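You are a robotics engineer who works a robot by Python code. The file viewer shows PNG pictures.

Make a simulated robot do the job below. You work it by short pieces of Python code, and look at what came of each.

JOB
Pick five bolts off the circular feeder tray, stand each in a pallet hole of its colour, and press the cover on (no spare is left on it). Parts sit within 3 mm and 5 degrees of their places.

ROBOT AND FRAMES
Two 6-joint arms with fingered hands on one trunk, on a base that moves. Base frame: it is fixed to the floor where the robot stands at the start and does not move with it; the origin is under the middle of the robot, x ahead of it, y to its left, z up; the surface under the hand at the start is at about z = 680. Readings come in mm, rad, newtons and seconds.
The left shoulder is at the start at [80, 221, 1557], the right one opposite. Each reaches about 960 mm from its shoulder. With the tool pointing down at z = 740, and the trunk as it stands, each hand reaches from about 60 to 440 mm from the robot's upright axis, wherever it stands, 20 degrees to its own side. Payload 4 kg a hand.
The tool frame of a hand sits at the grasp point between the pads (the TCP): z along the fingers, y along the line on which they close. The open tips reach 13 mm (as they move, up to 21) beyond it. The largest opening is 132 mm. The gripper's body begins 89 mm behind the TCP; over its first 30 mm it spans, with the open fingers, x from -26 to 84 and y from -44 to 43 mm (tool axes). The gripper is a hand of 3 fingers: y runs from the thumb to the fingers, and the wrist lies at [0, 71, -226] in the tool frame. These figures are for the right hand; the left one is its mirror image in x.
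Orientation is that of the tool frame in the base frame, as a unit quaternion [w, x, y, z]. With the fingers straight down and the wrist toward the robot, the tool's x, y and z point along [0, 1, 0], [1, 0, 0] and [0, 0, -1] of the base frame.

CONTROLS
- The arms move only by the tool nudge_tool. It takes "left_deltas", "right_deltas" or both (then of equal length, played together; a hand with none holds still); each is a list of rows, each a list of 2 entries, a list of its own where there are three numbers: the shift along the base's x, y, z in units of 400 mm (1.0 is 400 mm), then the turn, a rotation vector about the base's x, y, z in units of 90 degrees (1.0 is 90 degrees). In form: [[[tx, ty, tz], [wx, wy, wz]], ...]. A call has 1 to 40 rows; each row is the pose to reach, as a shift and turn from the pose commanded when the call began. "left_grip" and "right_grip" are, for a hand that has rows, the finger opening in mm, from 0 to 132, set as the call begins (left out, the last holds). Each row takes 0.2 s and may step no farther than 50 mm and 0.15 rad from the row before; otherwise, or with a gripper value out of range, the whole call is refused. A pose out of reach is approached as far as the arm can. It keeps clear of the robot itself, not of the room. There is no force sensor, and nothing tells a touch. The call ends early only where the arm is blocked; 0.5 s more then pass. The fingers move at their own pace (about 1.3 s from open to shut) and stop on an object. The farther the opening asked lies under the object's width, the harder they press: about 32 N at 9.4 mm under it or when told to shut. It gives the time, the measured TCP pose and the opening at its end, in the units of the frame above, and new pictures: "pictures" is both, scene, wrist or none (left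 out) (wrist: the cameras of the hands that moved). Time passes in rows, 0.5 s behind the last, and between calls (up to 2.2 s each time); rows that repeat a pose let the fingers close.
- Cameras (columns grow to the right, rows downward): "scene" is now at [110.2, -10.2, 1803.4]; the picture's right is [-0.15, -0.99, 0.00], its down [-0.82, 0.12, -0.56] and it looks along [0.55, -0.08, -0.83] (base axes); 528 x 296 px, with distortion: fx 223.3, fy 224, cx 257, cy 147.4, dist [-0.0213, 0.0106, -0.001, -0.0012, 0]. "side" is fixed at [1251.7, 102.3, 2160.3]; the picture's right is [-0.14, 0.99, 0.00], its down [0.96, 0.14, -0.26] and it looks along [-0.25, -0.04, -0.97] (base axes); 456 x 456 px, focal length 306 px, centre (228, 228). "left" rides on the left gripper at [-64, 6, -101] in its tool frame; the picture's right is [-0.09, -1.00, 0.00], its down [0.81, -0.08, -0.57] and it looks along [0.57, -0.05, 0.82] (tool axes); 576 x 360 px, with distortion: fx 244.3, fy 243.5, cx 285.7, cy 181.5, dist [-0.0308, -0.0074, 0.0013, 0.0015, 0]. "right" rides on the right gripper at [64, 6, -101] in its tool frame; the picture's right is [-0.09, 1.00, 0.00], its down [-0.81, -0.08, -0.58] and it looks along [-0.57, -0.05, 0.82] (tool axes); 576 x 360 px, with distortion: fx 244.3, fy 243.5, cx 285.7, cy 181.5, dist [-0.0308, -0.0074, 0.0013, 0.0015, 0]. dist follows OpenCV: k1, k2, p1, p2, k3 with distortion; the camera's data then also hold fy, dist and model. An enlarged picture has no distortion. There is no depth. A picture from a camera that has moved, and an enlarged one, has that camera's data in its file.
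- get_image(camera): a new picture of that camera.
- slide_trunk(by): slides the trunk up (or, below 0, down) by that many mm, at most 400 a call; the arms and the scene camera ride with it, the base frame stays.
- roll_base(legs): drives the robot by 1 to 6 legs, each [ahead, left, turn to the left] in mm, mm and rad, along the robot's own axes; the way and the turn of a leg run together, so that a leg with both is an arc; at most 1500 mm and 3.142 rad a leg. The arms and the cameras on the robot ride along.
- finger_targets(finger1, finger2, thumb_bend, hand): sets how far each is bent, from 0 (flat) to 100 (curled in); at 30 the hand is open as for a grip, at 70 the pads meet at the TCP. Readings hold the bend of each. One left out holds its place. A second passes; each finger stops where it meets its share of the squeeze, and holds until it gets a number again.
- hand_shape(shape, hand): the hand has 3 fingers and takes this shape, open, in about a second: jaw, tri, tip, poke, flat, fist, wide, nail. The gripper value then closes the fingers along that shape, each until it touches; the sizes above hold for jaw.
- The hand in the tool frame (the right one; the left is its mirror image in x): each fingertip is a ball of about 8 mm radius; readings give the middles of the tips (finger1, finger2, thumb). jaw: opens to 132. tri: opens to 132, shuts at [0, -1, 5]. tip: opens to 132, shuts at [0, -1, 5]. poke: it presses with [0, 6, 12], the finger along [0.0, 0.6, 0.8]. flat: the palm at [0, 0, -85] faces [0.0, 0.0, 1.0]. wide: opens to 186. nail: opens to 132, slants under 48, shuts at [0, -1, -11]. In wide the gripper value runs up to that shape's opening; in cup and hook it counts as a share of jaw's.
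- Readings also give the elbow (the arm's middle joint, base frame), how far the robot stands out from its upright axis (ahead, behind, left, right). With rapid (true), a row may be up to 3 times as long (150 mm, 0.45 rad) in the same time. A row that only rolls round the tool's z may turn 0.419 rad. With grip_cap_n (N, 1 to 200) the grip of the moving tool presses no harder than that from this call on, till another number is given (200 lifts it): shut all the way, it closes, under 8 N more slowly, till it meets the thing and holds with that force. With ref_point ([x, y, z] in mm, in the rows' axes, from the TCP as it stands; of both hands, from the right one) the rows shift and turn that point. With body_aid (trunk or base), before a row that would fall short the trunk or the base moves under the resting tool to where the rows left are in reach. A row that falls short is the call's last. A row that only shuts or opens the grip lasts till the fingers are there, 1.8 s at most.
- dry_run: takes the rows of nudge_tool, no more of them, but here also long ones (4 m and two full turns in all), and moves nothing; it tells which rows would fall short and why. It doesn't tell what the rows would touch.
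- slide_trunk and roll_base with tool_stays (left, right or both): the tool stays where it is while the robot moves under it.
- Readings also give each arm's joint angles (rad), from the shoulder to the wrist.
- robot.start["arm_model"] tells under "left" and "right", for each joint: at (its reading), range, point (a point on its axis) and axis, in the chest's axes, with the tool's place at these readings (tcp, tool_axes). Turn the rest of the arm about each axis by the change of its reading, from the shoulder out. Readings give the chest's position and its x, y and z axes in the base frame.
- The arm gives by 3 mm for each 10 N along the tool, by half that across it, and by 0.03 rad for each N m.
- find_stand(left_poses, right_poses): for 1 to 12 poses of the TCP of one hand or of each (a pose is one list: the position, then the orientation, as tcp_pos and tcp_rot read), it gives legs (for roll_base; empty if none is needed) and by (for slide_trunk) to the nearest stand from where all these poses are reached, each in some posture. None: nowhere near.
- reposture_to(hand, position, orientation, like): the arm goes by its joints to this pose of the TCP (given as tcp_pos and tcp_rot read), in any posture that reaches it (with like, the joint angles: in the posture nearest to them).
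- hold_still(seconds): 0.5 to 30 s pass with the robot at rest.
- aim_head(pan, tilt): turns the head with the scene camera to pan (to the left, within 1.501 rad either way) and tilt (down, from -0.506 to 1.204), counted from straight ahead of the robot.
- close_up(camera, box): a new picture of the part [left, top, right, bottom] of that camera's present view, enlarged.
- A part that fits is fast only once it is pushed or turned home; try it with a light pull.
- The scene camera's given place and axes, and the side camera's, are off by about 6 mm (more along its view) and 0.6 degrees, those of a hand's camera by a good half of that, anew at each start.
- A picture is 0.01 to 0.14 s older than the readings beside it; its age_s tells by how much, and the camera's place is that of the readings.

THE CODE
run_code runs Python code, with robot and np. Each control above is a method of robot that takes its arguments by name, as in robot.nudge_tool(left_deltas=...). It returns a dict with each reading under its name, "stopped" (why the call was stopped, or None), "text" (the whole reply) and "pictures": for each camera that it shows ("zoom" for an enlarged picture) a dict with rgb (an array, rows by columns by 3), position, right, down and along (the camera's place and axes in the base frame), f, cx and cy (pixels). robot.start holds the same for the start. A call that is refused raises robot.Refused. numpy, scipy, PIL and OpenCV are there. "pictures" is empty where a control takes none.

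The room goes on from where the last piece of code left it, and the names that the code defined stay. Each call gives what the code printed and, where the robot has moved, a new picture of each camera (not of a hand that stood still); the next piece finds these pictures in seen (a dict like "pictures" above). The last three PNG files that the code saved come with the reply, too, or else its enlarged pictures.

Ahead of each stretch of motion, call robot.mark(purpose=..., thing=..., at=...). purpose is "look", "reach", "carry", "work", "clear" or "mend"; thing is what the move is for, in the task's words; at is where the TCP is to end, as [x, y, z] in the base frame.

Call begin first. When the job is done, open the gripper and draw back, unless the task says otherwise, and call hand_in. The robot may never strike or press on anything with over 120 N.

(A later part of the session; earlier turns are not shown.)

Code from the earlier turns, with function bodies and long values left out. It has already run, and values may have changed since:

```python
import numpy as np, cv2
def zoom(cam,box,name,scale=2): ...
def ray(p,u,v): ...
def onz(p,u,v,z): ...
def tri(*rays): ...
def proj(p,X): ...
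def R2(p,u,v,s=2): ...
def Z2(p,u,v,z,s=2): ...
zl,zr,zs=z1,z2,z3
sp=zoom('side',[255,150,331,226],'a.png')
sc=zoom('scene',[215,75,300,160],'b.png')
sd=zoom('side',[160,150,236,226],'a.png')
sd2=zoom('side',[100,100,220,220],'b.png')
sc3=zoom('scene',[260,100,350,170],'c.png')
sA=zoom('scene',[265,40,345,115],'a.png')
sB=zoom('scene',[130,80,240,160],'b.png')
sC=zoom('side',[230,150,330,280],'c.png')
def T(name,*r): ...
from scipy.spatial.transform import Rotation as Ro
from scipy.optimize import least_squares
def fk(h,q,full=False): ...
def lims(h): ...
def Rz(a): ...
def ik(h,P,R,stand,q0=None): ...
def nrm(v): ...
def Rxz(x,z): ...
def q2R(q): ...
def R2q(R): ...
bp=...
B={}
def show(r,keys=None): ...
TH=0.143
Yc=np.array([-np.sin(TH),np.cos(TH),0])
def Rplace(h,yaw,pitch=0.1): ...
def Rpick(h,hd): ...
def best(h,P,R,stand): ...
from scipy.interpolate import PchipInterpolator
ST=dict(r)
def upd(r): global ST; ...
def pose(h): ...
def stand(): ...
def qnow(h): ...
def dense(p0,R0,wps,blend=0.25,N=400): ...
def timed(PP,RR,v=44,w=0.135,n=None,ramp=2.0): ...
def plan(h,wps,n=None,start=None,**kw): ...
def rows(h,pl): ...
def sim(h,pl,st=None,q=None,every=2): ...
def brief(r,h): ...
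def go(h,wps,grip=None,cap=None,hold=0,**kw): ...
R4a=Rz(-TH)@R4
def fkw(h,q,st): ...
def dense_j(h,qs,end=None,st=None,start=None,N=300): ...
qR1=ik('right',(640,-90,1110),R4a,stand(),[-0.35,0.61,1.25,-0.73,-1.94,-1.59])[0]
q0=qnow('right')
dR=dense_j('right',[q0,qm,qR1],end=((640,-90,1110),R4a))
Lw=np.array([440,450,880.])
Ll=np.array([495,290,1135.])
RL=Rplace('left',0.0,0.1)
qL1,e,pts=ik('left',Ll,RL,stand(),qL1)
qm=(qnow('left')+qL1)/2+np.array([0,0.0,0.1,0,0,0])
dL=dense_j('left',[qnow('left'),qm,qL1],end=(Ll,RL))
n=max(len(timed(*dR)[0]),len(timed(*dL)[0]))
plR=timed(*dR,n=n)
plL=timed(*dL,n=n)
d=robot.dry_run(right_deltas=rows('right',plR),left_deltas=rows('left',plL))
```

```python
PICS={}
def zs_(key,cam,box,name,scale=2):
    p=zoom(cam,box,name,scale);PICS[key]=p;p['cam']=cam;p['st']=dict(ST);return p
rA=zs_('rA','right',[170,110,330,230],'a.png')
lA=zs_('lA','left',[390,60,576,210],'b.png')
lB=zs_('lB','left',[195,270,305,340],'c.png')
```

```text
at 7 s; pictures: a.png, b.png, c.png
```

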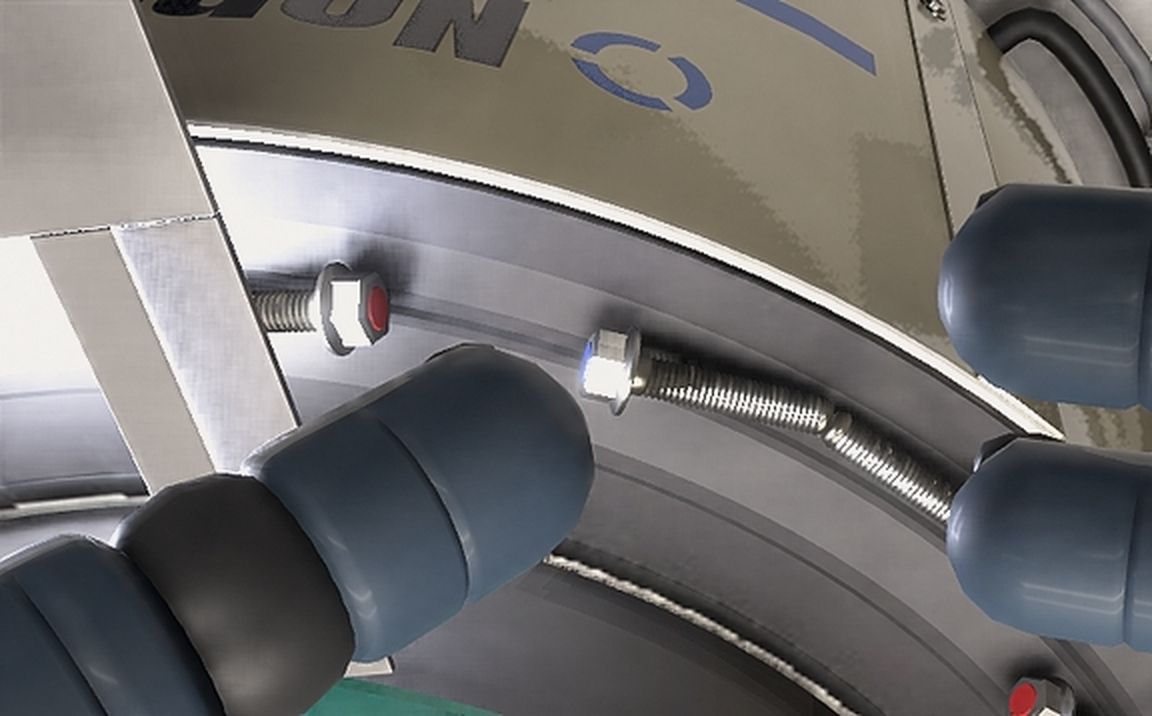

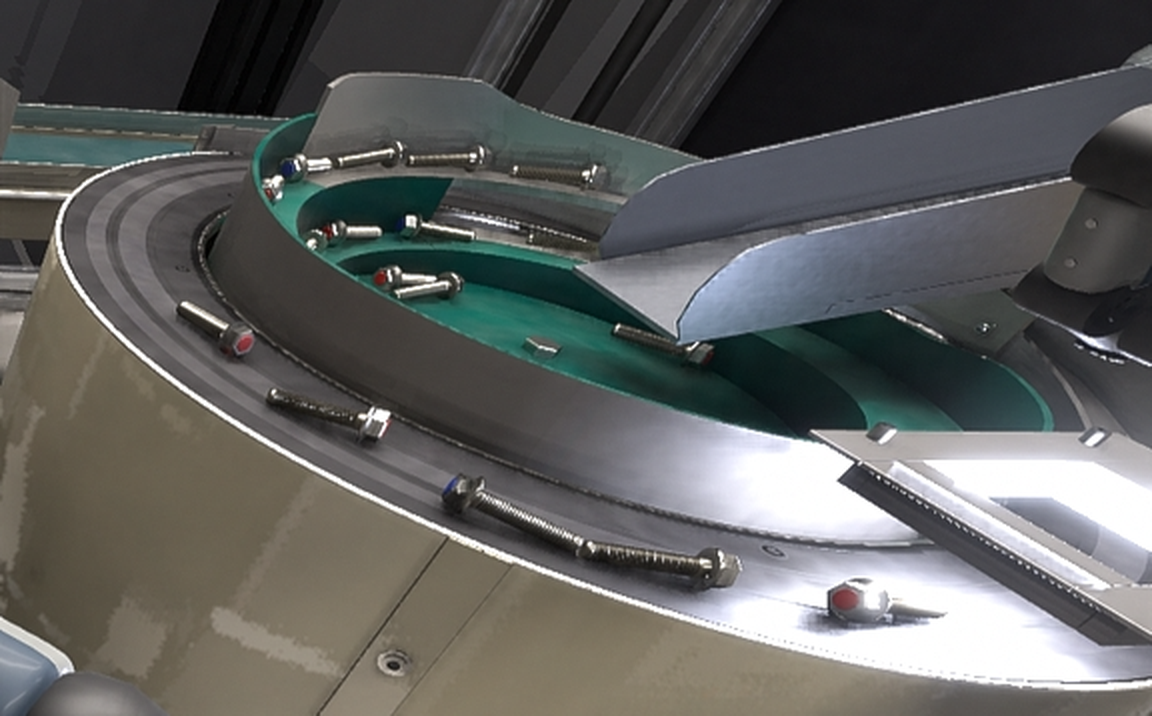

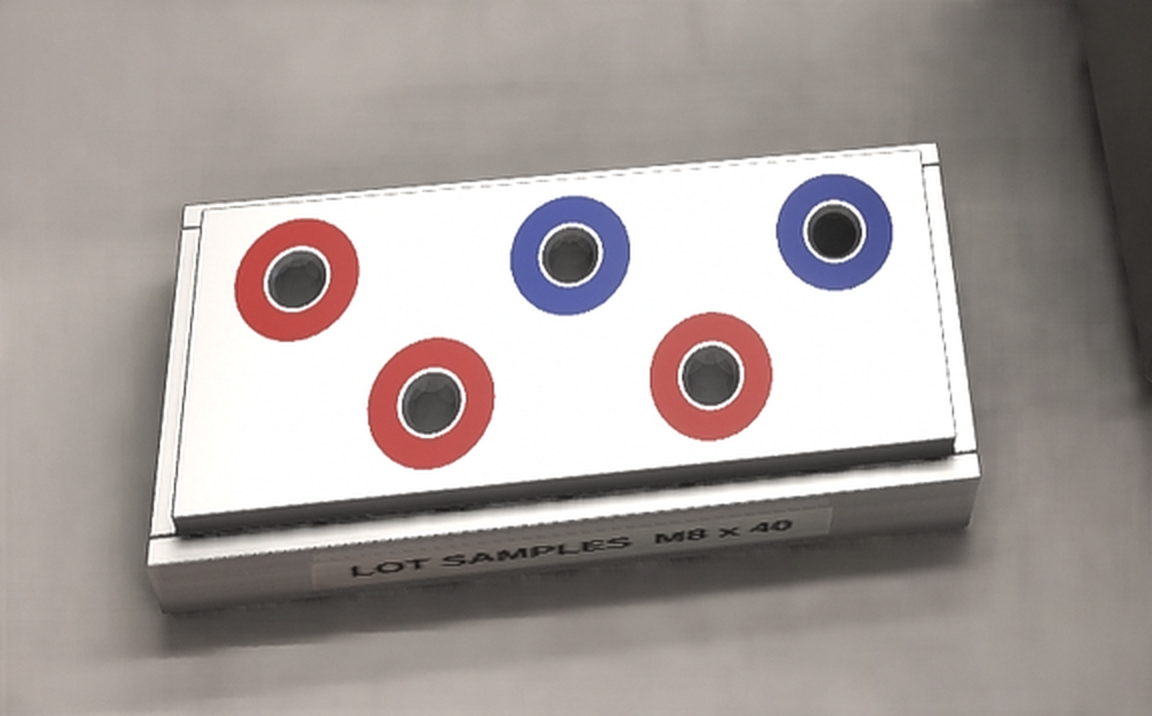

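```python
def rings(p,zp=724,minarea=150,dbg=False):
    im=p['rgb'].astype(float);R_,G_,B_=im[...,0],im[...,1],im[...,2]
    out=[]
    for col,sc_ in (('r',(R_-np.maximum(G_,B_))/(R_+20)),('b',(B_-np.maximum(R_,G_))/(B_+20))):
        big=cv2.resize(sc_.astype(np.float32),None,fx=4,fy=4,interpolation=cv2.INTER_CUBIC)
        m=(big>(0.3 if col=='r' else 0.24)).astype(np.uint8)
        cs,_=cv2.findContours(m,cv2.RETR_EXTERNAL,cv2.CHAIN_APPROX_NONE)
        for c in cs:
            if cv2.contourArea(c)<minarea*16: continue
            uv=(c[:,0,:]+.5)/4-.5
            W=np.array([onz(p,u,v,zp)[:2] for u,v in uv[::3]])
            best_=None;rng=np.random.default_rng(0)
            for it in range(200):
                a=W[rng.choice(len(W),3,replace=False)]
                try: s=np.linalg.solve(np.c_[2*a,np.ones(3)],(a**2).sum(1))
                except: continue
                rr=np.sqrt(max(s[2]+s[0]**2+s[1]**2,0))
                if not 10.3<rr<13.3: continue
                inl=np.abs(np.linalg.norm(W-s[:2],axis=1)-rr)<0.3
                if best_ is None or inl.sum()>best_.sum(): best_=inl
            if best_ is None or best_.sum()<20: continue
            a=W[best_];s=np.linalg.lstsq(np.c_[2*a,np.ones(len(a))],(a**2).sum(1),rcond=None)[0]
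            rr=np.sqrt(s[2]+s[0]**2+s[1]**2)
            ang=np.arctan2(*(a-s[:2]).T);cov=len(set((ang*18/np.pi+18).astype(int)))/36
            out.append((col,np.r_[s[:2],zp],rr,cov,proj(p,np.r_[s[:2],zp])))
    return out
H0=np.array([[631.7,266.2,724],[603.1,288,724],[624.6,318,724],[596.1,339.8,724],[617.3,370.1,724]])
OBS=[]  # (picture, cam, point name, pixel, sigma px)
def addrings(p,cam,mincov=0.6,sig=0.4):
    rs=[o for o in rings(p) if o[3]>=mincov]
    for col,c,rr,cov,uv in rs:
        ids=[0,2] if col=='b' else [1,3,4]
        i=min(ids,key=lambda i:np.linalg.norm(H0[i]-c))
        if np.linalg.norm(H0[i]-c)>24: continue
        print(cam,'H%d'%(i+1),c,round(rr,2),round(cov,2));OBS.append((p,cam,'H%d'%(i+1),uv,sig))
sP=zs_('sP','scene',[155,180,205,212],'a.png')
rP=zs_('rP','right',[470,20,560,80],'b.png')
for p,c in [(zl,'left'),(lB,'left'),(sp,'side'),(sP,'scene'),(rP,'right')]: addrings(p,c)
sD=zs_('sD','scene',[205,75,300,150],'c.png')
def tooln(p,h,u,v,x,s=1):
    o,d=ray(p,(u+.5)/s-.5,(v+.5)/s-.5);P_,R_=pose(h);o=R_.T@(o-P_);d=R_.T@d
    return o+d*(x-o[0])/d[0]
pl_=seen['left']
for nm,u,v,x in [('f PIP',72,200,-23),('f DIP',179,154,-21),('f tip',238,167,-12),('t PIP',492,254,-11),('t DIP',382,222,0),('t tip',335,194,0)]:
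    print(nm,tooln(pl_,'left',u,v,x))
```

```text
left H5 [613.8  376.69 724.  ] 12.07 1.0
left H4 [592.2 346.8 724. ] 11.98 1.0
left H2 [599.81 294.22 724.  ] 11.82 1.0
left H3 [621.41 324.16 724.  ] 11.76 1.0
left H1 [629.05 271.54 724.  ] 11.61 1.0
left H4 [584.15 348.99 724.  ] 11.69 1.0
left H2 [591.51 296.57 724.  ] 11.66 1.0
left H5 [605.67 378.74 724.  ] 11.72 1.0
left H3 [613.06 326.35 724.  ] 11.61 1.0
left H1 [620.45 273.91 724.  ] 11.58 1.0
side H5 [620.59 366.91 724.  ] 11.84 1.0
side H2 [606.73 283.35 724.  ] 11.72 1.0
side H4 [598.9  336.49 724.  ] 11.81 1.0
side H1 [636.26 260.58 724.  ] 11.69 1.0
side H3 [628.38 313.8  724.  ] 11.73 1.0
scene H4 [579.77 347.42 724.  ] 11.93 1.0
scene H2 [588.1  294.49 724.  ] 11.86 1.0
scene H5 [601.18 377.72 724.  ] 11.96 1.0
scene H3 [609.52 324.82 724.  ] 11.8 1.0
scene H1 [617.87 271.88 724.  ] 11.72 1.0
right H5 [615.43 372.36 724.  ] 12.12 1.0
right H2 [601.1  289.41 724.  ] 12.02 1.0
right H4 [593.78 342.3  724.  ] 12.09 1.0
right H3 [622.73 319.43 724.  ] 11.98 0.81
f PIP [-23.    57.48 -55.32]
f DIP [-21.    41.47 -25.69]
f tip [-12.    22.33 -17.14]
t PIP [-11.   -60.61 -53.91]
t DIP [  0.   -36.54 -30.82]
t tip [  0.   -20.21 -14.59]
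at 7 s; pictures: a.png, b.png, c.png
```

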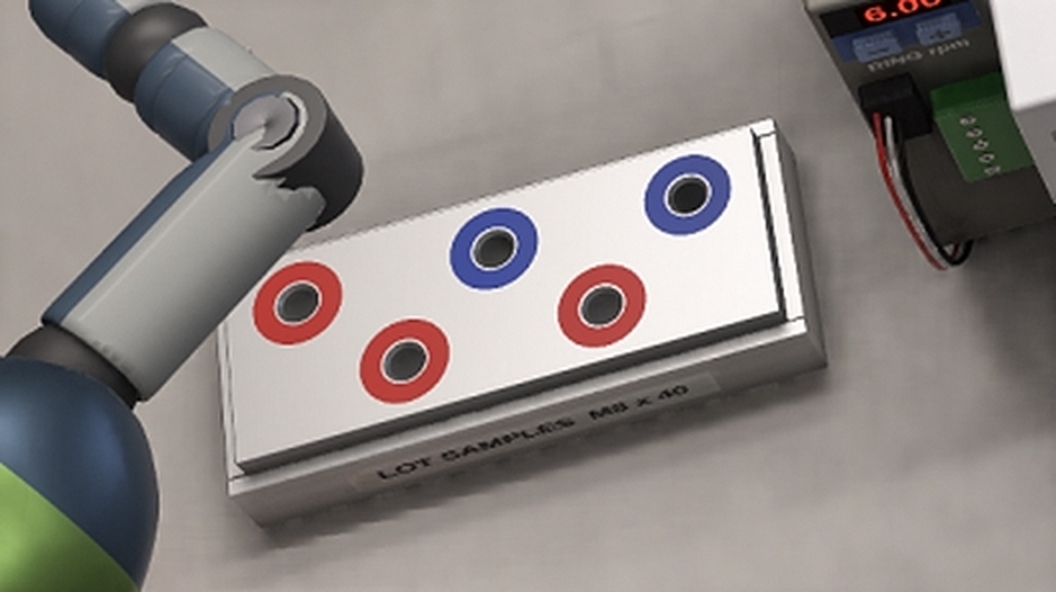

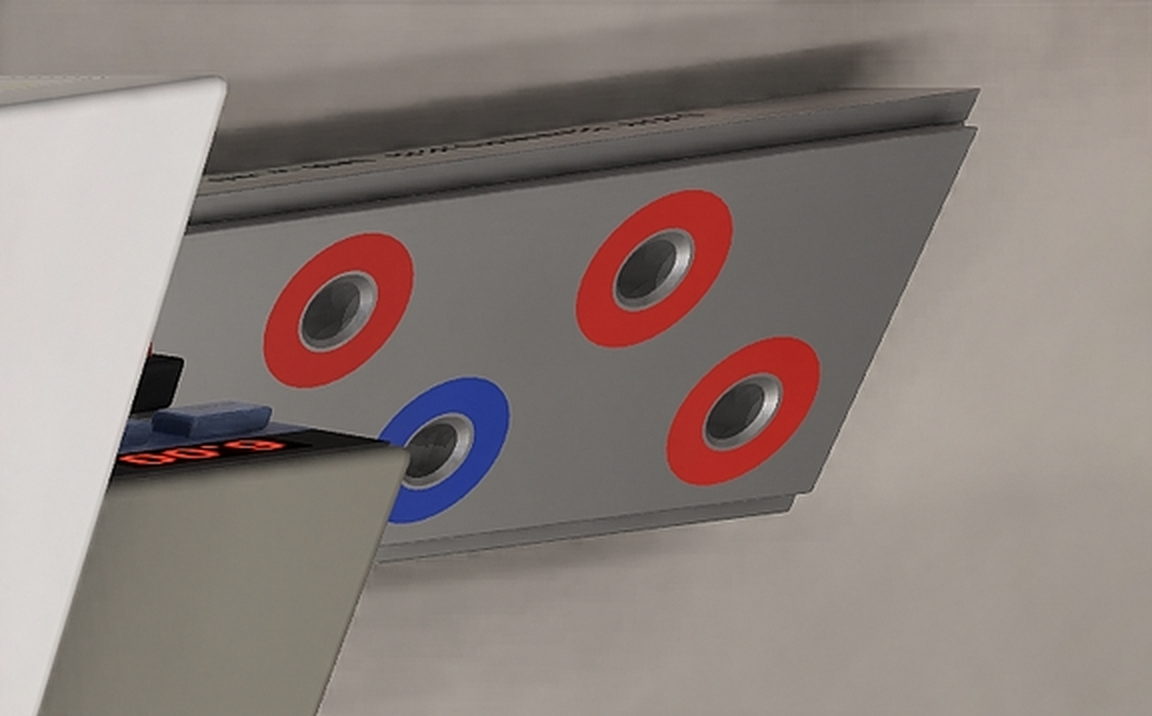

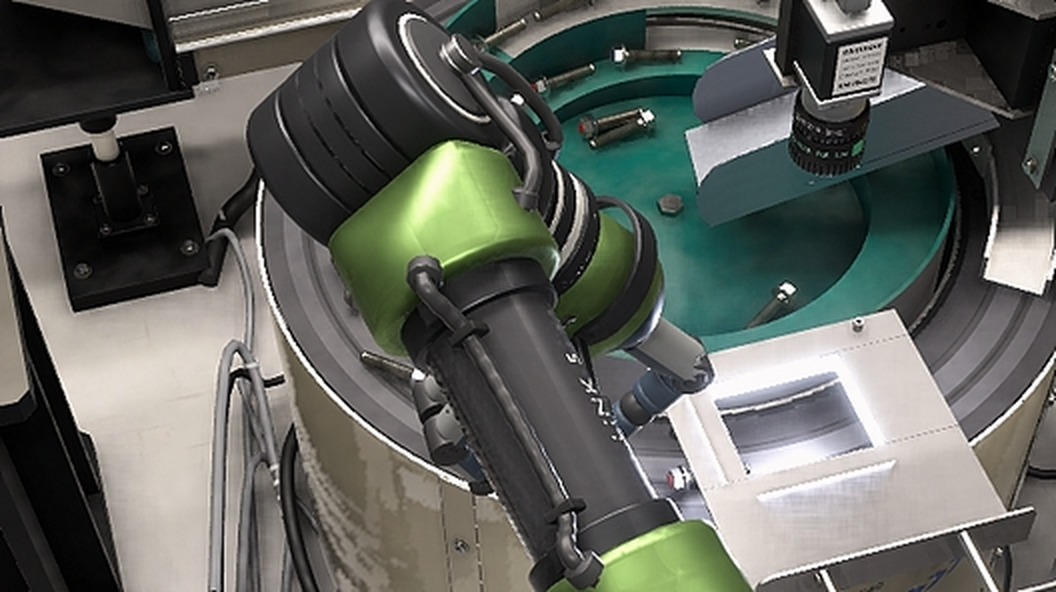

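```python
def ob(p,cam,name,u,v,sig=1.0,s=2): OBS.append((p,cam,name,np.array([(u+.5)/s-.5,(v+.5)/s-.5]),sig))
for a in [(rA,'right','B0d',377,308),(lA,'left','B0d',845,600),(sD,'scene','B0d',673,478),
 (rA,'right','B3d',1022,697),(sc,'scene','B3d',405,337),(lA,'left','B4d',243,344),(sc,'scene','B4d',345,266),
 (lA,'left','B2d',452,487),(sd,'side','B2d',575,388),(lA,'left','B4t',182,308),(sd,'side','B4t',659,853),(sc,'scene','B4t',324,226),
 (lA,'left','B3t',270,396),(sd,'side','B3t',669,606),(sc,'scene','B3t',347,314),
 (lA,'left','fs1',886,430),(sd2,'side','fs1',551,548),(sc3,'scene','fs1',255,176),(lA,'left','fs2',1100,434),(sd2,'side','fs2',357,547),(sc3,'scene','fs2',435,135),
 (lA,'left','rs1',773,550),(sd,'side','rs1',201,313),(sd,'side','rs2',533,582),(sc,'scene','rs2',417,314),
 (lA,'left','hex',542,343),(sD,'scene','hex',670,203),(sC,'side','ph1',435,710),(sB,'scene','ph1',468,153),(sC,'side','ph2',654,709),(sB,'scene','ph2',289,191),
 (sC,'side','ph3',633,449),(sB,'scene','ph3',298,355),(sd2,'side','bs1',376,184),(sA,'scene','bs1',386,242),(sd2,'side','bs4',176,185),(sA,'scene','bs4',561,205),
 (rA,'right','B12',829,424),(lA,'left','B12',582,547),(sd,'side','B12',475,306),
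 (lA,'left','fc',809,431),(sd,'side','fc',223,286),(sd,'side','th',725,22),(zs,'scene','th',841,429)]: ob(*a)
CAMS=['side','scene','left','right']
CAL={c:np.zeros(6) for c in CAMS};PT={};PE={}
def camR(p): 
    M=np.c_[p['right'],p['down'],p['along']];U,_,V=np.linalg.svd(M);return U@V
def pkey(p,cam): return (cam,)+tuple(np.round(p['position'],1))
def corr(p,cam,e=None):
    e=CAL[cam]+PE.get(pkey(p,cam),0) if e is None else e
    R=camR(p);R2_=R@Ro.from_rotvec(e[3:]/1000).as_matrix();q=dict(p)
    q['position']=np.array(p['position'])+R@e[:3];q['right'],q['down'],q['along']=R2_.T;return q
def BA(verbose=True):
    global PT,PE
    names=sorted({o[2] for o in OBS});names=[n for n in names if sum(o[2]==n for o in OBS)>1]
    obs=[o for o in OBS if o[2] in names]
    keys=sorted({pkey(o[0],o[1]) for o in obs if o[1]!='side'})
    for n in names:
        if n not in PT: PT[n]=tri(*[ray(o[0],*o[3]) for o in obs if o[2]==n])[0]
    x0=np.r_[np.concatenate([CAL[c] for c in CAMS]),np.concatenate([PE.get(k,np.zeros(6)) for k in keys]),np.concatenate([PT[n] for n in names])]
    nk=len(keys);ci=np.array([CAMS.index(o[1]) for o in obs]);ki=np.array([keys.index(pkey(o[0],o[1])) if o[1]!='side' else nk for o in obs]);ni=np.array([names.index(o[2]) for o in obs])
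    Rs=np.array([camR(o[0]) for o in obs]);Ps=np.array([o[0]['position'] for o in obs],float)
    dd=np.array([ray(o[0],*o[3])[1] for o in obs]);dc=np.einsum('nji,nj->ni',Rs,dd);xy=dc[:,:2]/dc[:,2:]
    w=np.array([o[0]['f']/o[4] for o in obs])[:,None]
    pri=np.array([[4,4,7,7,7,7]]*2+[[2.2,2.2,4,4,4,4]]*2,float)
    def f(x,ret=False):
        C=x[:24].reshape(4,6);K=np.r_[x[24:24+6*nk].reshape(nk,6),np.zeros((1,6))];X=x[24+6*nk:].reshape(-1,3)
        E=C[ci]+K[ki];l=np.einsum('nji,nj->ni',Rs,X[ni]-Ps)-E[:,:3];l=Ro.from_rotvec(-E[:,3:]/1000).apply(l)
        r=(l[:,:2]/l[:,2:]-xy)*w
        if ret:return r
        hz_=[X[names.index('H%d'%i),2] for i in range(1,6)]
        return np.r_[r.ravel(),(C/pri).ravel(),(K[:nk]/np.array([.35,.35,.35,1.2,1.2,1.2])).ravel(),(np.array(hz_)-np.mean(hz_))/0.05]
    s=least_squares(f,x0,loss='soft_l1',f_scale=1.5);x=s.x
    for i,c in enumerate(CAMS):CAL[c]=x[6*i:6*i+6]
    PE={k:x[24+6*i:30+6*i] for i,k in enumerate(keys)}
    PT.update({n:x[24+6*nk+3*i:27+6*nk+3*i] for i,n in enumerate(names)})
    sd_=np.sqrt(np.diag(np.linalg.inv(s.jac.T@s.jac)))
    r=f(x,True);print('rms',np.sqrt((r**2).mean()).round(2),'bad',[(o[1],o[2],a.round(1).tolist()) for o,a in zip(obs,r) if np.abs(a).max()>2.5])
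    for i,c in enumerate(CAMS):print(c,CAL[c],'+-',sd_[6*i:6*i+6].round(1))
    if verbose:
        for i,n in enumerate(names):
            if verbose is True or n[0] in verbose: print(n,PT[n].round(1),sd_[24+6*nk+3*i:27+6*nk+3*i].round(1))
BA()
```

```text
rms 0.26 bad []
side [ 1.26 -0.11 -1.    1.14  5.56  6.29] +- [3.1 3.5 4.7 2.7 2.2 2.9]
scene [ 2.19  2.1   4.45  1.62  0.95 13.01] +- [3.3 3.5 3.8 3.2 3.2 2.6]
left [ 1.02 -2.46  2.11  0.89 -2.09 -0.77] +- [1.7 1.4 1.8 3.  2.5 2.3]
right [ 0.98  0.8  -1.52  1.37 -2.23 -4.88] +- [1.5 1.5 2.5 3.2 2.6 2.7]
B0d [ 706.7 -165.6  988.3] [2.3 1.7 2.4]
B12 [732.9 -82.3 984.6] [2.1 1.4 2.1]
B2d [760.5 -42.4 989.3] [2.1 1.5 2.1]
B3d [806.1 -36.4 985.2] [5.8 1.8 6. ]
B3t [832.9   0.6 984.6] [2.2 1.5 2.1]
B4d [874.8  -2.1 988.5] [3.3 1.9 2.5]
B4t [919.6   9.9 984.2] [2.4 1.5 2.2]
H1 [629.3 273.2 713.1] [1.7 1.6 2.6]
H2 [599.6 296.4 713.1] [1.6 1.6 2.6]
H3 [621.6 326.9 713.1] [1.6 1.7 2.6]
H4 [591.9 350.1 713.1] [1.6 1.8 2.6]
H5 [614.  380.6 713.1] [1.6 1.9 2.6]
bs1 [ 729.  -212.4 1317.2] [2.4 1.9 2.3]
bs4 [ 740.9 -293.8 1317.5] [2.5 2.1 2.4]
fc [ 757.2 -159.3 1029.9] [2.3 1.7 2.2]
fs1 [ 754.6 -183.8 1034.6] [2.3 1.8 2.2]
fs2 [ 767.5 -285.3 1034.6] [2.5 2.1 2.4]
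hex [ 946.8 -211.7  971. ] [3.7 2.6 2.9]
ph1 [1008.1  267.   987.3] [2.7 2.  2.7]
ph2 [991.1 387.  986.9] [2.6 2.2 2.7]
ph3 [841.6 365.3 987.4] [2.2 2.  2.6]
rs1 [ 747.  -176.4  980.9] [2.3 1.7 2.4]
rs2 [829.2 -47.  980.7] [2.3 1.6 2.6]
th [447.7 -41.3 680.1] [2.3 1.8 4.7]
at 7 s; pictures: none, as the robot has not moved
```

```python
def C(p,cam): return corr(p,cam)
def fitc(W):
    W=np.array(W)[:,:2];s=np.linalg.lstsq(np.c_[2*W,np.ones(len(W))],(W**2).sum(1),rcond=None)[0];return s[:2],np.sqrt(s[2]+s[0]**2+s[1]**2)
sdc=C(sd,'side');lAc=C(lA,'left');rAc=C(rA,'right')
cen=PT['hex'][:2]
def rad(x): return round(float(np.linalg.norm(x[:2]-cen)),1),round(float(np.degrees(np.arctan2(*(x[:2]-cen)[::-1]))%360),1)
rim=[Z2(sdc,*q,984) for q in [(235,133),(460,228),(620,360),(745,570),(797,800)]]+[Z2(lAc,*q,984) for q in [(60,230),(170,380),(450,535),(780,640),(1100,685)]]
print([rad(x) for x in rim],fitc(rim))
print('inner',[rad(Z2(sdc,*q,982)) for q in [(410,475),(520,650),(552,800)]],[rad(Z2(lAc,*q,982)) for q in [(205,235),(270,343),(450,450),(700,525),(900,545)]])
for z in (1010,1020,1030,1040):
    print(z,'side',[rad(Z2(sdc,*q,z)) for q in [(0,300),(230,338),(400,473),(490,600),(523,750)]],'left',[rad(Z2(lAc,*q,z)) for q in [(256,160),(300,250),(400,308),(600,388),(810,440)]])
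for k,(a,b) in bp.items():
    fl=Z2(sdc,*a,989);tp=Z2(sdc,*b,985);B[k]=(fl,tp);print(k,fl,tp,rad(fl),rad(tp),nrm(fl-tp))
e1=Z2(sdc,232,38,1030);e2=PT['fc'];print('edge',e1,e2)
def onplane(p,u,v,P_,n,s=2):
    o,d=ray(p,(u+.5)/s-.5,(v+.5)/s-.5);return o+d*((P_-o)@n)/(d@n)
for q in [(809,431),(857,463),(838,481),(1105,645),(1140,645)]: print(q,onplane(lAc,*q,e2,Yc))
lF=zs_('lF','left',[505,125,576,185],'a.png')
```

```text
[(270.1, 172.4), (270.5, 153.7), (271.4, 137.8), (269.6, 118.9), (269.6, 101.1), (269.4, 76.1), (277.7, 112.5), (279.9, 139.4), (275.1, 161.8), (273.7, 185.4)] (array([ 939.7 , -206.02]), np.float64(265.11098219914135))
inner [(190.2, 142.0), (188.5, 119.3), (187.8, 102.7)] [(186.2, 63.0), (193.0, 106.3), (202.4, 135.5), (196.4, 162.7), (191.9, 188.3)]
1010 side [(184.8, 188.2), (187.5, 163.5), (182.8, 139.7), (184.1, 122.5), (181.0, 105.6)] left [(189.1, 40.3), (159.1, 90.1), (151.2, 114.5), (151.8, 147.7), (159.1, 176.7)]
1020 side [(180.2, 187.4), (184.2, 162.4), (181.0, 138.5), (183.4, 121.3), (181.3, 104.6)] left [(179.1, 52.0), (178.4, 98.8), (178.2, 119.1), (180.5, 145.6), (181.0, 169.2)]
1030 side [(175.6, 186.7), (180.9, 161.3), (179.3, 137.2), (182.8, 120.2), (181.8, 103.6)] left [(177.4, 64.5), (200.8, 105.6), (206.0, 122.4), (209.4, 144.0), (205.3, 163.5)]
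1040 side [(171.1, 185.8), (177.7, 160.2), (177.7, 136.0), (182.3, 119.0), (182.3, 102.5)] left [(184.1, 76.7), (225.6, 111.0), (234.4, 124.9), (238.5, 142.8), (231.3, 159.0)]
B4 [880.75  -0.02 989.  ] [919.37   9.91 985.  ] (221.7, 107.3) (223.3, 97.0) [-0.96 -0.25  0.1 ]
B3 [808.56 -30.65 989.  ] [832.68   0.23 985.  ] (227.7, 127.4) (240.7, 118.3) [-0.61 -0.78  0.1 ]
B2 [756.95 -48.24 989.  ] [734.39 -80.73 985.  ] (250.5, 139.3) (249.5, 148.3) [0.57 0.82 0.1 ]
B1 [ 719.44 -118.59  989.  ] [731.05 -84.07 985.  ] (245.6, 157.7) (250.6, 149.4) [-0.32 -0.94  0.11]
B0 [ 707.54 -173.84  989.  ] [ 712.05 -212.62  985.  ] (242.2, 171.0) (234.7, 180.2) [-0.12  0.99  0.1 ]
edge [ 666.53 -172.43 1030.  ] [ 757.25 -159.29 1029.87]
(809, 431) [ 757.31 -159.28 1029.86]
(857, 463) [ 737.47 -162.14 1028.89]
(838, 481) [ 737.74 -162.1  1020.51]
(1105, 645) [ 650.18 -174.7  1020.82]
(1140, 645) [ 645.07 -175.44 1025.87]
at 7 s; pictures: a.png
```

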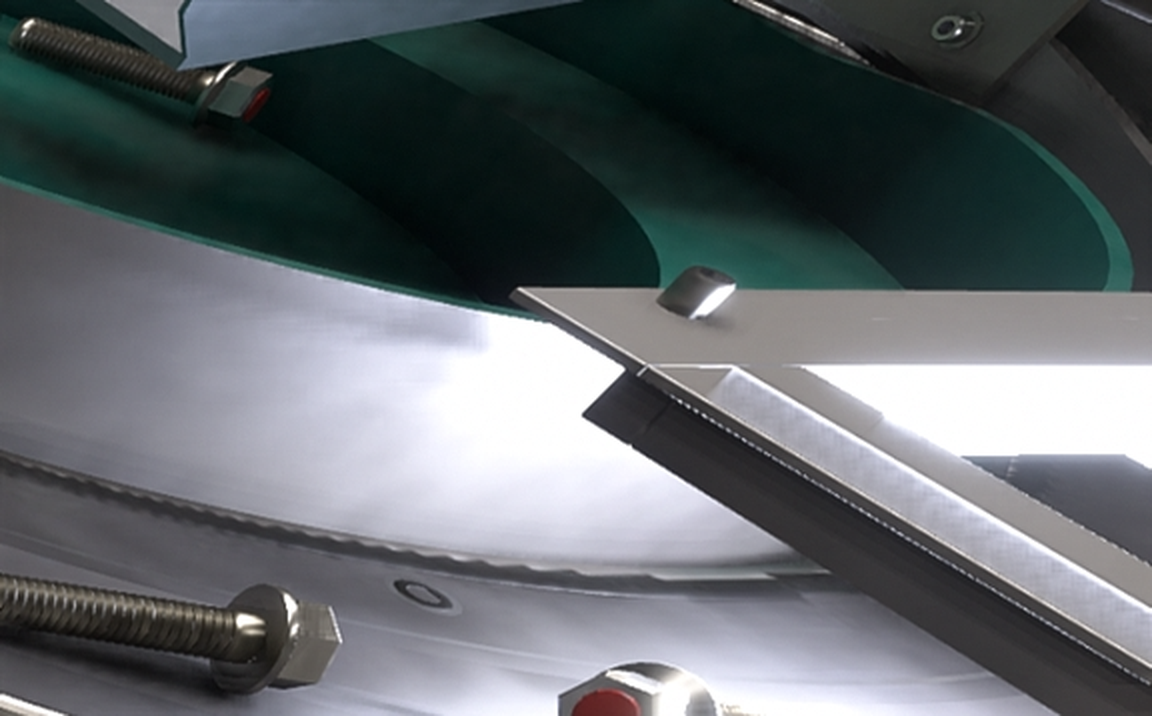

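```python
R4=Rpick('right',B['B4'][0]-B['B4'][1])
for S in [(100,100,TH,1330),(100,130,TH,1345),(100,130,TH,1360)]:
    print(S)
    pb=Rz(TH)@np.array([638,-90,1111.])+[S[0],S[1],0]
    for nm,p,R in [('after base',pb,R4),('hover4',(888,2,1060),R4),('pick4',(888,2,1000),R4),('hover1',(722,-110,1090),Rpick('right',B['B1'][0]-B['B1'][1])),('pick1',(722,-110,1000),Rpick('right',B['B1'][0]-B['B1'][1])),('hover3',(813,-25,1060),Rpick('right',B['B3'][0]-B['B3'][1]))]:
        q,e,pts=ik('right',p,R,S,[-0.1,0.7,1.3,-0.6,-1.8,-2]);print(' ',nm,q,round(e,1))
    for hp,yaw in [((606,377,738),0.55),((613,323,738),0.45),((584,347,738),0.35)]:
        for sd_ in ([-0.6,0,1.2,2,-0.5,-0.4],[-0.6,0,1.2,-0.5,0.5,2]):
            q,e,pts=ik('right',hp,Rplace('right',yaw,0.08),S,sd_);print('  pl',q,round(e,1),pts[2].round(0),pts[4].round(0))
print(robot.find_stand(right_poses=[[606,377,738]+R2q(Rplace('right',0.55,0.08)),[888,2,1000]+R2q(R4)])['text'])
```

```text
(100, 100, 0.143, 1330)
  after base [-0.39  0.79  1.55 -1.   -2.03 -2.04] 60.7
  hover4 [-0.12  1.1   0.85 -0.74 -1.86 -1.81] 0.0
  pick4 [-0.12  1.04  0.79 -0.72 -1.77 -1.73] 0.0
  hover1 [ 0.1   0.58  2.02 -0.25 -1.94 -2.95] 0.0
  pick1 [ 0.1   0.41  1.98 -0.24 -1.72 -2.89] 0.0
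  hover3 [-0.08  0.75  1.56 -0.54 -1.79 -2.52] 0.0
  pl [-0.76  0.23  0.76  2.51 -0.61 -1.  ] 0.0 [287. -10. 974.] [451. 199. 756.]
  pl [-0.76  0.23  0.76 -0.63  0.61  2.14] 0.0 [287. -10. 974.] [451. 199. 756.]
  pl [-0.72  0.1   0.93  2.56 -0.54 -1.02] 0.0 [261. -48. 962.] [441. 162. 756.]
  pl [-0.72  0.1   0.93 -0.58  0.54  2.12] 0.0 [261. -48. 962.] [441. 162. 756.]
  pl [-0.84  0.1   0.96  2.86 -0.45 -1.27] 12.4 [254. -42. 961.] [409. 191. 762.]
  pl [-0.89  0.13  0.9  -0.04  0.48  1.66] 0.0 [256. -32. 964.] [397. 203. 756.]
(100, 130, 0.143, 1345)
  after base [-0.38  0.77  1.54 -0.97 -2.03 -2.01] 57.0
  hover4 [-0.08  1.05  0.9  -0.73 -1.84 -1.85] 0.0
  pick4 [-0.08  1.    0.83 -0.71 -1.75 -1.76] 0.0
  hover1 [ 0.17  0.55  2.02 -0.2  -1.9  -2.97] 0.0
  pick1 [ 0.17  0.38  1.97 -0.19 -1.67 -2.93] 0.0
  hover3 [-0.03  0.71  1.58 -0.51 -1.76 -2.54] 0.0
  pl [-0.71  0.19  0.76  2.47 -0.66 -0.98] 0.0 [282.   5. 984.] [451. 199. 756.]
  pl [-0.71  0.19  0.76 -0.67  0.66  2.16] 0.0 [282.   5. 984.] [451. 199. 756.]
  pl [-0.66  0.07  0.92  2.51 -0.61 -1.  ] 0.0 [256. -30. 974.] [441. 162. 756.]
  pl [-0.66  0.07  0.92 -0.63  0.61  2.15] 0.0 [256. -30. 974.] [441. 162. 756.]
  pl [-0.81  0.07  0.94  2.86 -0.51 -1.28] 8.3 [248. -24. 974.] [405. 195. 760.]
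  pl [-0.84  0.09  0.9  -0.13  0.52  1.73] 0.0 [250. -18. 975.] [397. 203. 756.]
(100, 130, 0.143, 1360)
  after base [-0.38  0.75  1.54 -0.95 -2.03 -1.98] 53.0
  hover4 [-0.08  1.03  0.89 -0.72 -1.82 -1.83] 0.0
  pick4 [-0.08  0.99  0.8  -0.71 -1.72 -1.74] 0.0
  hover1 [ 0.17  0.52  2.02 -0.2  -1.86 -2.97] 0.0
  pick1 [ 0.17  0.35  1.95 -0.19 -1.64 -2.92] 0.0
  hover3 [-0.03  0.69  1.57 -0.5  -1.73 -2.53] 0.0
  pl [-0.71  0.25  0.61  2.53 -0.74 -1.07] 0.0 [ 296.   22. 1007.] [451. 199. 756.]
  pl [-0.71  0.25  0.61 -0.61  0.74  2.07] 0.0 [ 296.   22. 1007.] [451. 199. 756.]
  pl [-0.66  0.11  0.81  2.56 -0.67 -1.06] 0.0 [267. -18. 992.] [441. 162. 756.]
  pl [-0.66  0.11  0.81 -0.58  0.67  2.08] 0.0 [267. -18. 992.] [441. 162. 756.]
  pl [-0.8   0.11  0.84  2.86 -0.57 -1.28] 10.0 [257. -13. 992.] [406. 193. 761.]
  pl [-0.84  0.13  0.79 -0.11  0.59  1.71] 0.0 [259.  -4. 994.] [397. 203. 756.]
legs: [[75.0, 150.0, 0.0], [0.0, 0.0, 0.524]]
by: -300.0
at 7 s; pictures: scene, side
```

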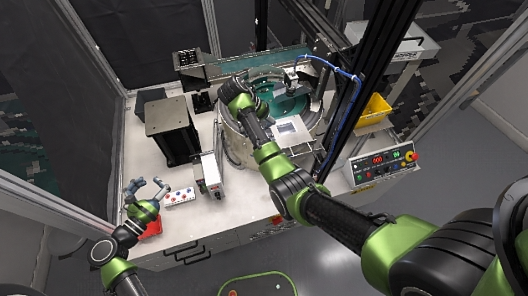

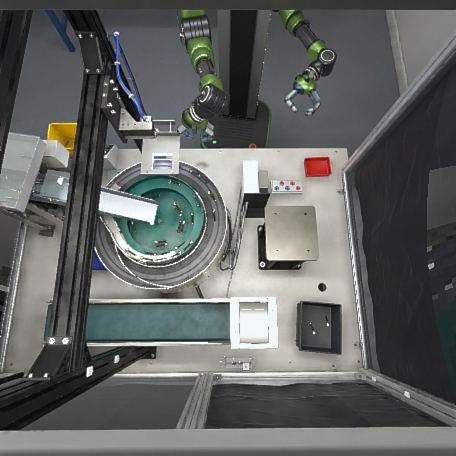

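```python
S=(98,130,0.12,1320)
for zs2 in (1557,1440,1320):
  for p in [(840,30,1090),(855,20,1075),(865,12,1060)]:
    q,e,pts=ik('right',p,R4,S[:3]+(zs2,),[-0.1,0.7,1.3,-0.6,-1.8,-2]);print(zs2,p,q,round(e,1))
for hp,yaw in [((606,377,738),0.55),((613,323,738),0.5),((584,347,738),0.45)]:
    q,e,pts=ik('right',hp,Rplace('right',yaw,0.08),S,[-0.6,0,1.2,2,-0.5,-0.4]);print('  pl',q,round(e,1),pts[2].round(0),pts[4].round(0))
leg=Rz(-0.06)@np.array([97,130.6,0])
robot.mark(purpose='reach',thing='bolt',at=[888,2,1000])
r=upd(robot.roll_base(legs=[[float(leg[0]),float(leg[1]),0.121]]));brief(r,['left','right'])
```

```text
1557 (840, 30, 1090) [-0.16  0.82  0.82 -0.7  -1.64 -1.6 ] 0.0
1557 (855, 20, 1075) [-0.14  0.89  0.65 -0.7  -1.55 -1.54] 0.0
1557 (865, 12, 1060) [-0.12  0.98  0.43 -0.71 -1.44 -1.47] 0.0
1440 (840, 30, 1090) [-0.16  0.87  1.07 -0.74 -1.87 -1.79] 0.0
1440 (855, 20, 1075) [-0.14  0.9   0.97 -0.72 -1.8  -1.76] 0.0
1440 (865, 12, 1060) [-0.12  0.92  0.88 -0.71 -1.74 -1.73] 0.0
1320 (840, 30, 1090) [-0.16  1.01  1.15 -0.8  -2.03 -1.96] 0.0
1320 (855, 20, 1075) [-0.14  1.03  1.07 -0.77 -1.97 -1.93] 0.0
1320 (865, 12, 1060) [-0.12  1.03  1.01 -0.75 -1.92 -1.9 ] 0.0
  pl [-0.73  0.14  0.92  2.35 -0.59 -0.85] 0.0 [265. -11. 955.] [451. 199. 756.]
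  pl [-0.64  0.03  1.06  2.27 -0.59 -0.77] 0.0 [242. -44. 947.] [450. 153. 756.]
  pl [-0.79  0.03  1.06  2.59 -0.48 -1.03] 0.0 [235. -40. 947.] [412. 186. 756.]
stopped None t 9.1
left [549.4, 473.2, 1137.7] [0.669, -0.047, 0.741, 0.042] w 27.0 [[-11.5, 21.2, -11.3], [12.0, 20.6, -10.9], [0.3, -23.8, -11.9]] [67.0, 67.0, 48.0] q [0.634, -0.4, 0.0, 1.977, 1.491, -1.333, 0.089]
right [738.9, 114.5, 1112.1] [0.0, -0.12, 0.993, 0.001] w 27.5 [[12.6, 20.9, -11.2], [-11.4, 20.7, -10.9], [-0.1, -22.7, -13.1]] [67.0, 67.0, 48.0] q [-0.347, 0.606, 0.0, 1.278, -0.738, -1.951, -1.602]
base [94.7, 128.3, 0.122] chest [97.9, 127.6, 1555.6]
at 9 s; pictures: scene, right, left, side
```

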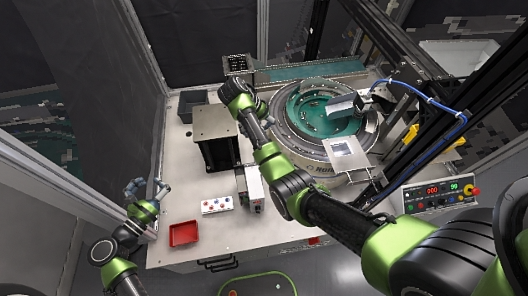

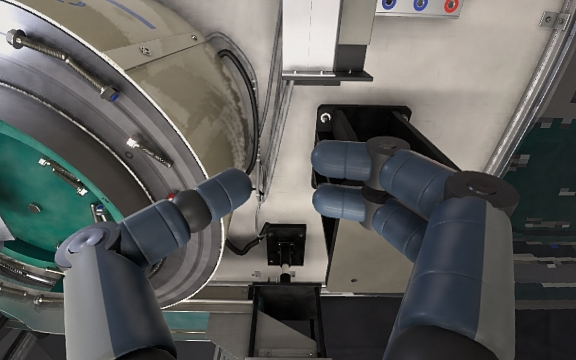

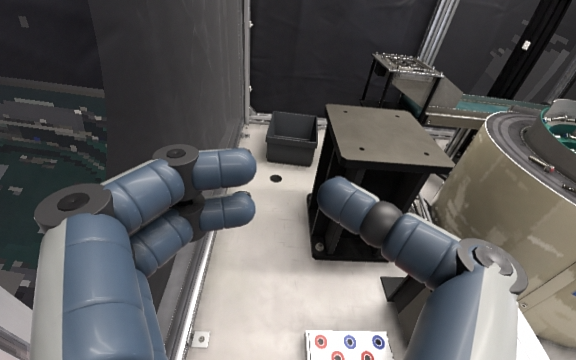

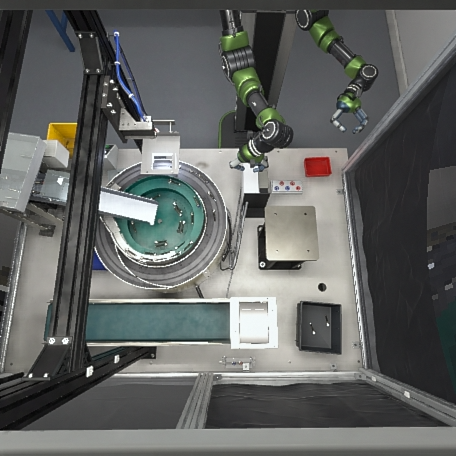

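```python
def rings2(p,cam,mincov=0.6,sig=0.4,add=True):
    pc=corr(p,cam);zp=PT['H1'][2];res={}
    for col,c,rr,cov,uv in rings(pc,zp):
        if cov<mincov:continue
        ids=[1,3] if col=='b' else [2,4,5]
        i=min(ids,key=lambda i:np.linalg.norm(PT['H%d'%i]-c))
        if np.linalg.norm(PT['H%d'%i]-c)>15: continue
        print(cam,'H%d'%i,c,'d',(c-PT['H%d'%i])[:2],round(rr,2),round(cov,2));res[i]=c
        if add:OBS.append((p,cam,'H%d'%i,uv,sig))
    return res
import inspect
_r=rings
def rings(p,zp=724,minarea=150):
    im=p['rgb'].astype(float);R_,G_,B_=im[...,0],im[...,1],im[...,2];out=[]
    for col,sc_ in (('r',(R_-np.maximum(G_,B_))/(R_+20)),('b',(B_-np.maximum(R_,G_))/(B_+20))):
        big=cv2.resize(sc_.astype(np.float32),None,fx=4,fy=4,interpolation=cv2.INTER_CUBIC)
        m=(big>(0.3 if col=='r' else 0.24)).astype(np.uint8)
        cs,_=cv2.findContours(m,cv2.RETR_EXTERNAL,cv2.CHAIN_APPROX_NONE)
        for c in cs:
            if cv2.contourArea(c)<minarea*16: continue
            uv=((c[:,0,:]+.5)/4-.5)[::max(1,len(c)//300)]
            W=np.array([onz(p,u,v,zp)[:2] for u,v in uv]);best_=None;rng=np.random.default_rng(0)
            for it in range(300):
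                a=W[rng.choice(len(W),3,replace=False)]
                try: s=np.linalg.solve(np.c_[2*a,np.ones(3)],(a**2).sum(1))
                except: continue
                rr=np.sqrt(max(s[2]+s[0]**2+s[1]**2,0))
                if not 11<rr<13: continue
                inl=np.abs(np.linalg.norm(W-s[:2],axis=1)-rr)<0.3
                if best_ is None or inl.sum()>best_.sum(): best_=inl
            if best_ is None or best_.sum()<20: continue
            a=W[best_];c2,rr=fitc(a)
            ang=np.arctan2(*(a-c2).T);cov=len(set((ang*18/np.pi+18).astype(int)))/36
            out.append((col,np.r_[c2,zp],rr,cov,proj(p,np.r_[c2,zp])))
    return out
p=zs_('l2','left',[295,315,400,360],'a.png');rings2(p,'left')
p=zs_('r2','right',[370,0,470,30],'a.png');rings2(p,'right')
p=zs_('s2','scene',[190,188,245,222],'a.png');rings2(p,'scene')
rB=zs_('rB','right',[0,20,200,180],'a.png')
sE=zs_('sE','scene',[265,100,365,180],'b.png')
sF=zs_('sF','scene',[340,140,440,230],'c.png')
```

```text
left H2 [599.35 293.93 713.1 ] d [-0.24 -2.44] 12.05 1.0
left H4 [591.69 347.68 713.1 ] d [-0.25 -2.39] 12.02 1.0
left H5 [613.72 378.24 713.1 ] d [-0.23 -2.37] 11.98 1.0
left H1 [629.04 270.7  713.1 ] d [-0.27 -2.54] 12.0 1.0
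left H3 [621.38 324.5  713.1 ] d [-0.24 -2.43] 11.95 1.0
right H5 [613.54 381.05 713.1 ] d [-0.41  0.44] 12.22 1.0
right H3 [621.17 327.37 713.1 ] d [-0.45  0.44] 12.13 1.0
right H1 [628.79 273.71 713.1 ] d [-0.52  0.46] 12.07 1.0
scene H4 [590.68 348.71 713.1 ] d [-1.26 -1.37] 11.93 1.0
scene H2 [598.26 294.97 713.1 ] d [-1.33 -1.4 ] 11.84 1.0
scene H5 [612.73 379.2  713.1 ] d [-1.22 -1.41] 11.99 1.0
scene H3 [620.38 325.49 713.1 ] d [-1.23 -1.44] 11.81 1.0
scene H1 [627.99 271.74 713.1 ] d [-1.32 -1.5 ] 11.73 1.0
at 9 s; pictures: a.png, b.png, c.png
```

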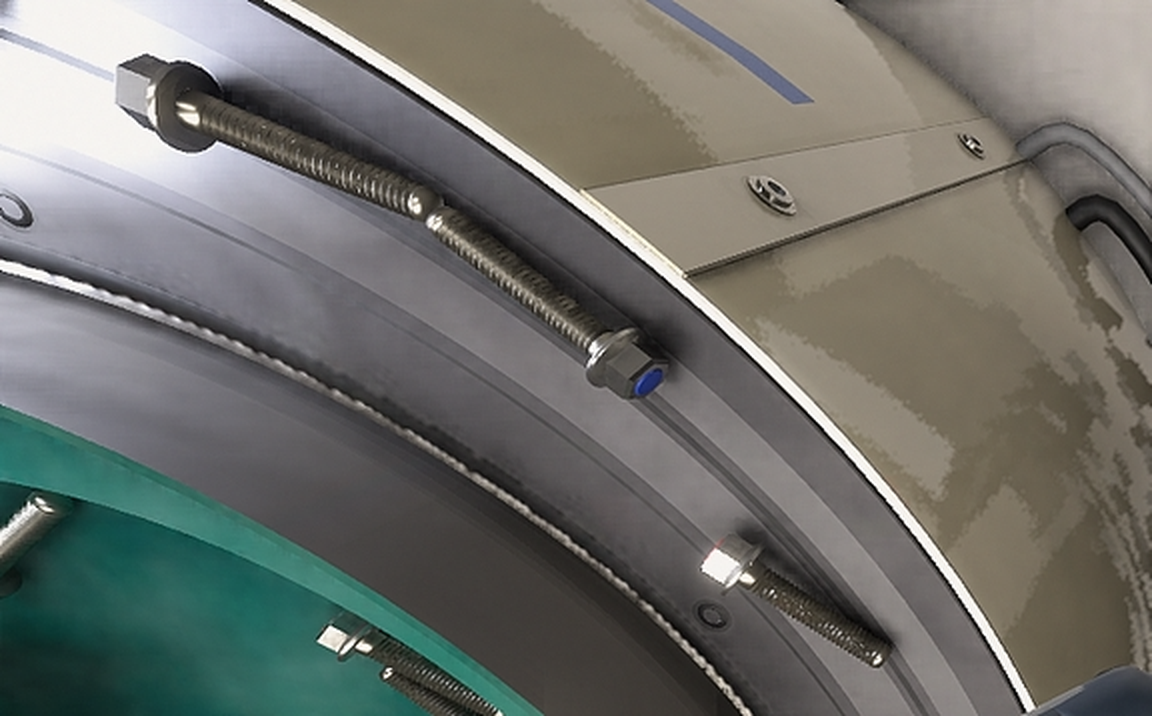

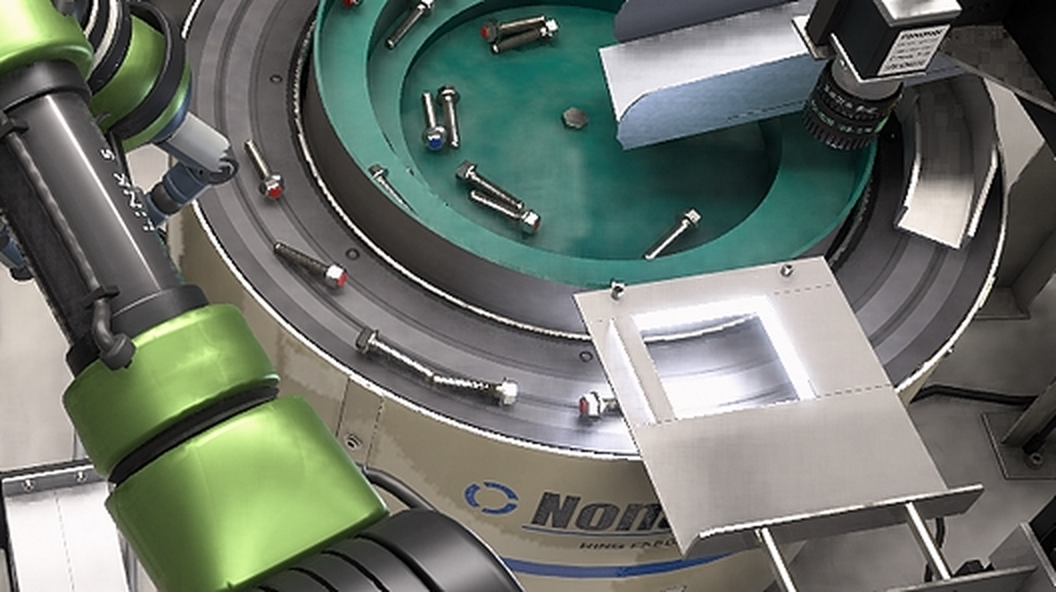

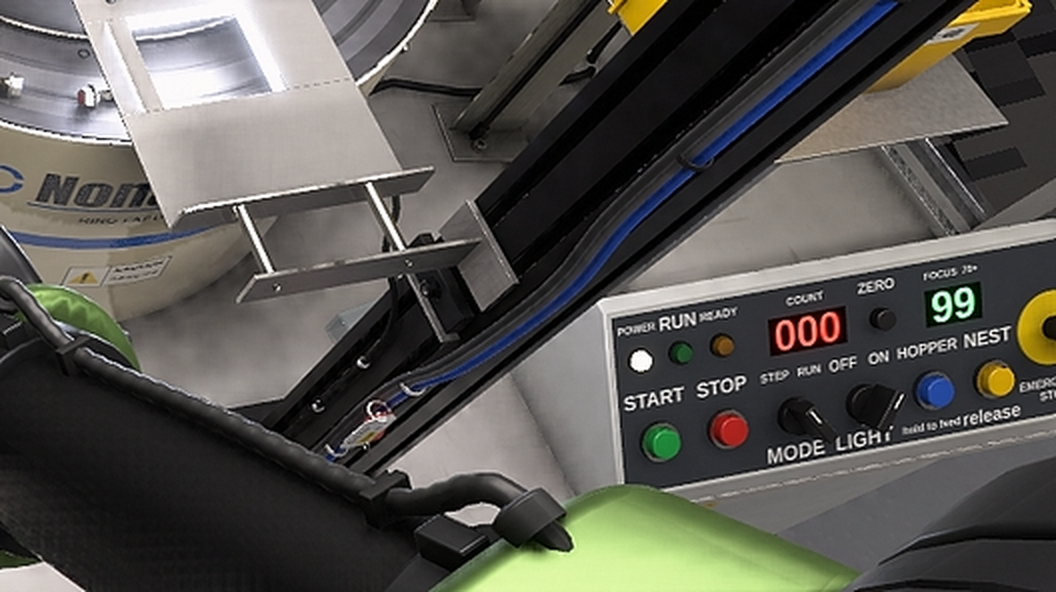

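```python
for a in [(rB,'right','B2d',648,382),(rB,'right','B12',427,210),(rB,'right','B3t',879,658),(rB,'right','rs2',711,615),(rB,'right','seamA',585,190),(rB,'right','seamB',686,276),
 (lA,'left','seamB',447,540),(lA,'left','seamA',510,566),(sE,'scene','seamB',350,377),(sE,'scene','seamA',384,399),
 (sE,'scene','B4d',275,192),(sE,'scene','B4t',248,143),(sE,'scene','B3d',341,279),(sE,'scene','B3t',277,246),(sE,'scene','rs2',352,255),(sE,'scene','rs1',586,356),(sE,'scene','B0d',583,406),
 (sE,'scene','fc',575,294),(sE,'scene','fs1',618,287),(sE,'scene','fs2',787,268),(sE,'scene','hex',575,117),(sE,'scene','B12',434,378)]: ob(*a,sig=1.0 if 'seam' not in a[2] else 1.5)
BA()
print(rad(PT['seamA']),rad(PT['seamB']))
```

```text
rms 0.33 bad []
side [ 1.72 -0.43  2.14  2.17  5.12  6.55] +- [2.8 3.3 3.7 2.6 2.  2.6]
scene [ 2.88  2.22  7.39  2.04 -0.09 12.93] +- [2.8 3.  2.8 2.8 2.6 2. ]
left [ 1.56 -2.46  2.14  1.32 -2.44 -0.73] +- [1.5 1.2 1.8 2.6 2.1 1.9]
right [ 1.07  1.23 -2.23  1.67 -2.67 -6.13] +- [1.3 1.3 2.1 2.6 1.8 2.2]
B0d [ 706.1 -165.2  989.5] [2.  1.5 2. ]
B12 [731.9 -82.2 985.9] [1.9 1.4 1.8]
B2d [760.1 -42.  990.4] [1.9 1.5 1.9]
B3d [805.4 -36.4 986.3] [3.2 1.5 3.2]
B3t [831.8   0.2 985.8] [2.  1.5 1.8]
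B4d [873.5  -2.1 989.7] [2.7 1.7 2.2]
B4t [918.4   9.9 985.4] [2.1 1.6 1.9]
H1 [628.7 272.2 715.1] [1.6 1.4 2.1]
H2 [599.1 295.3 715.1] [1.5 1.4 2.1]
H3 [621.  325.7 715.1] [1.5 1.4 2.1]
H4 [591.5 348.7 715.1] [1.5 1.4 2.1]
H5 [613.4 379.2 715.1] [1.5 1.5 2.1]
bs1 [ 728.2 -211.8 1316.9] [2.2 1.7 2.1]
bs4 [ 740.1 -293.  1317.3] [2.3 1.8 2.2]
fc [ 756.4 -159.1 1030.9] [2.1 1.6 1.9]
fs1 [ 754.1 -183.4 1035.9] [2.1 1.7 2. ]
fs2 [ 766.5 -284.2 1035.8] [2.2 1.8 2.1]
hex [ 944.5 -210.8  972.5] [2.9 2.1 2.5]
ph1 [1006.6  266.   988.3] [2.2 1.9 2.5]
ph2 [989.7 385.6 987.9] [2.2 2.  2.5]
ph3 [840.7 364.  988.4] [2.  1.8 2.4]
rs1 [ 746.1 -176.   982. ] [2.1 1.6 2. ]
rs2 [827.8 -46.9 981. ] [2.  1.5 1.9]
seamA [723.9 -52.3 978.9] [2.  1.9 2.4]
seamB [738.5 -34.6 979.1] [2.  1.8 2.4]
th [448.  -41.3 683.5] [2.3 1.7 3.9]
(274.0, 144.4) (273.3, 139.6)
at 9 s; pictures: none, as the robot has not moved
```

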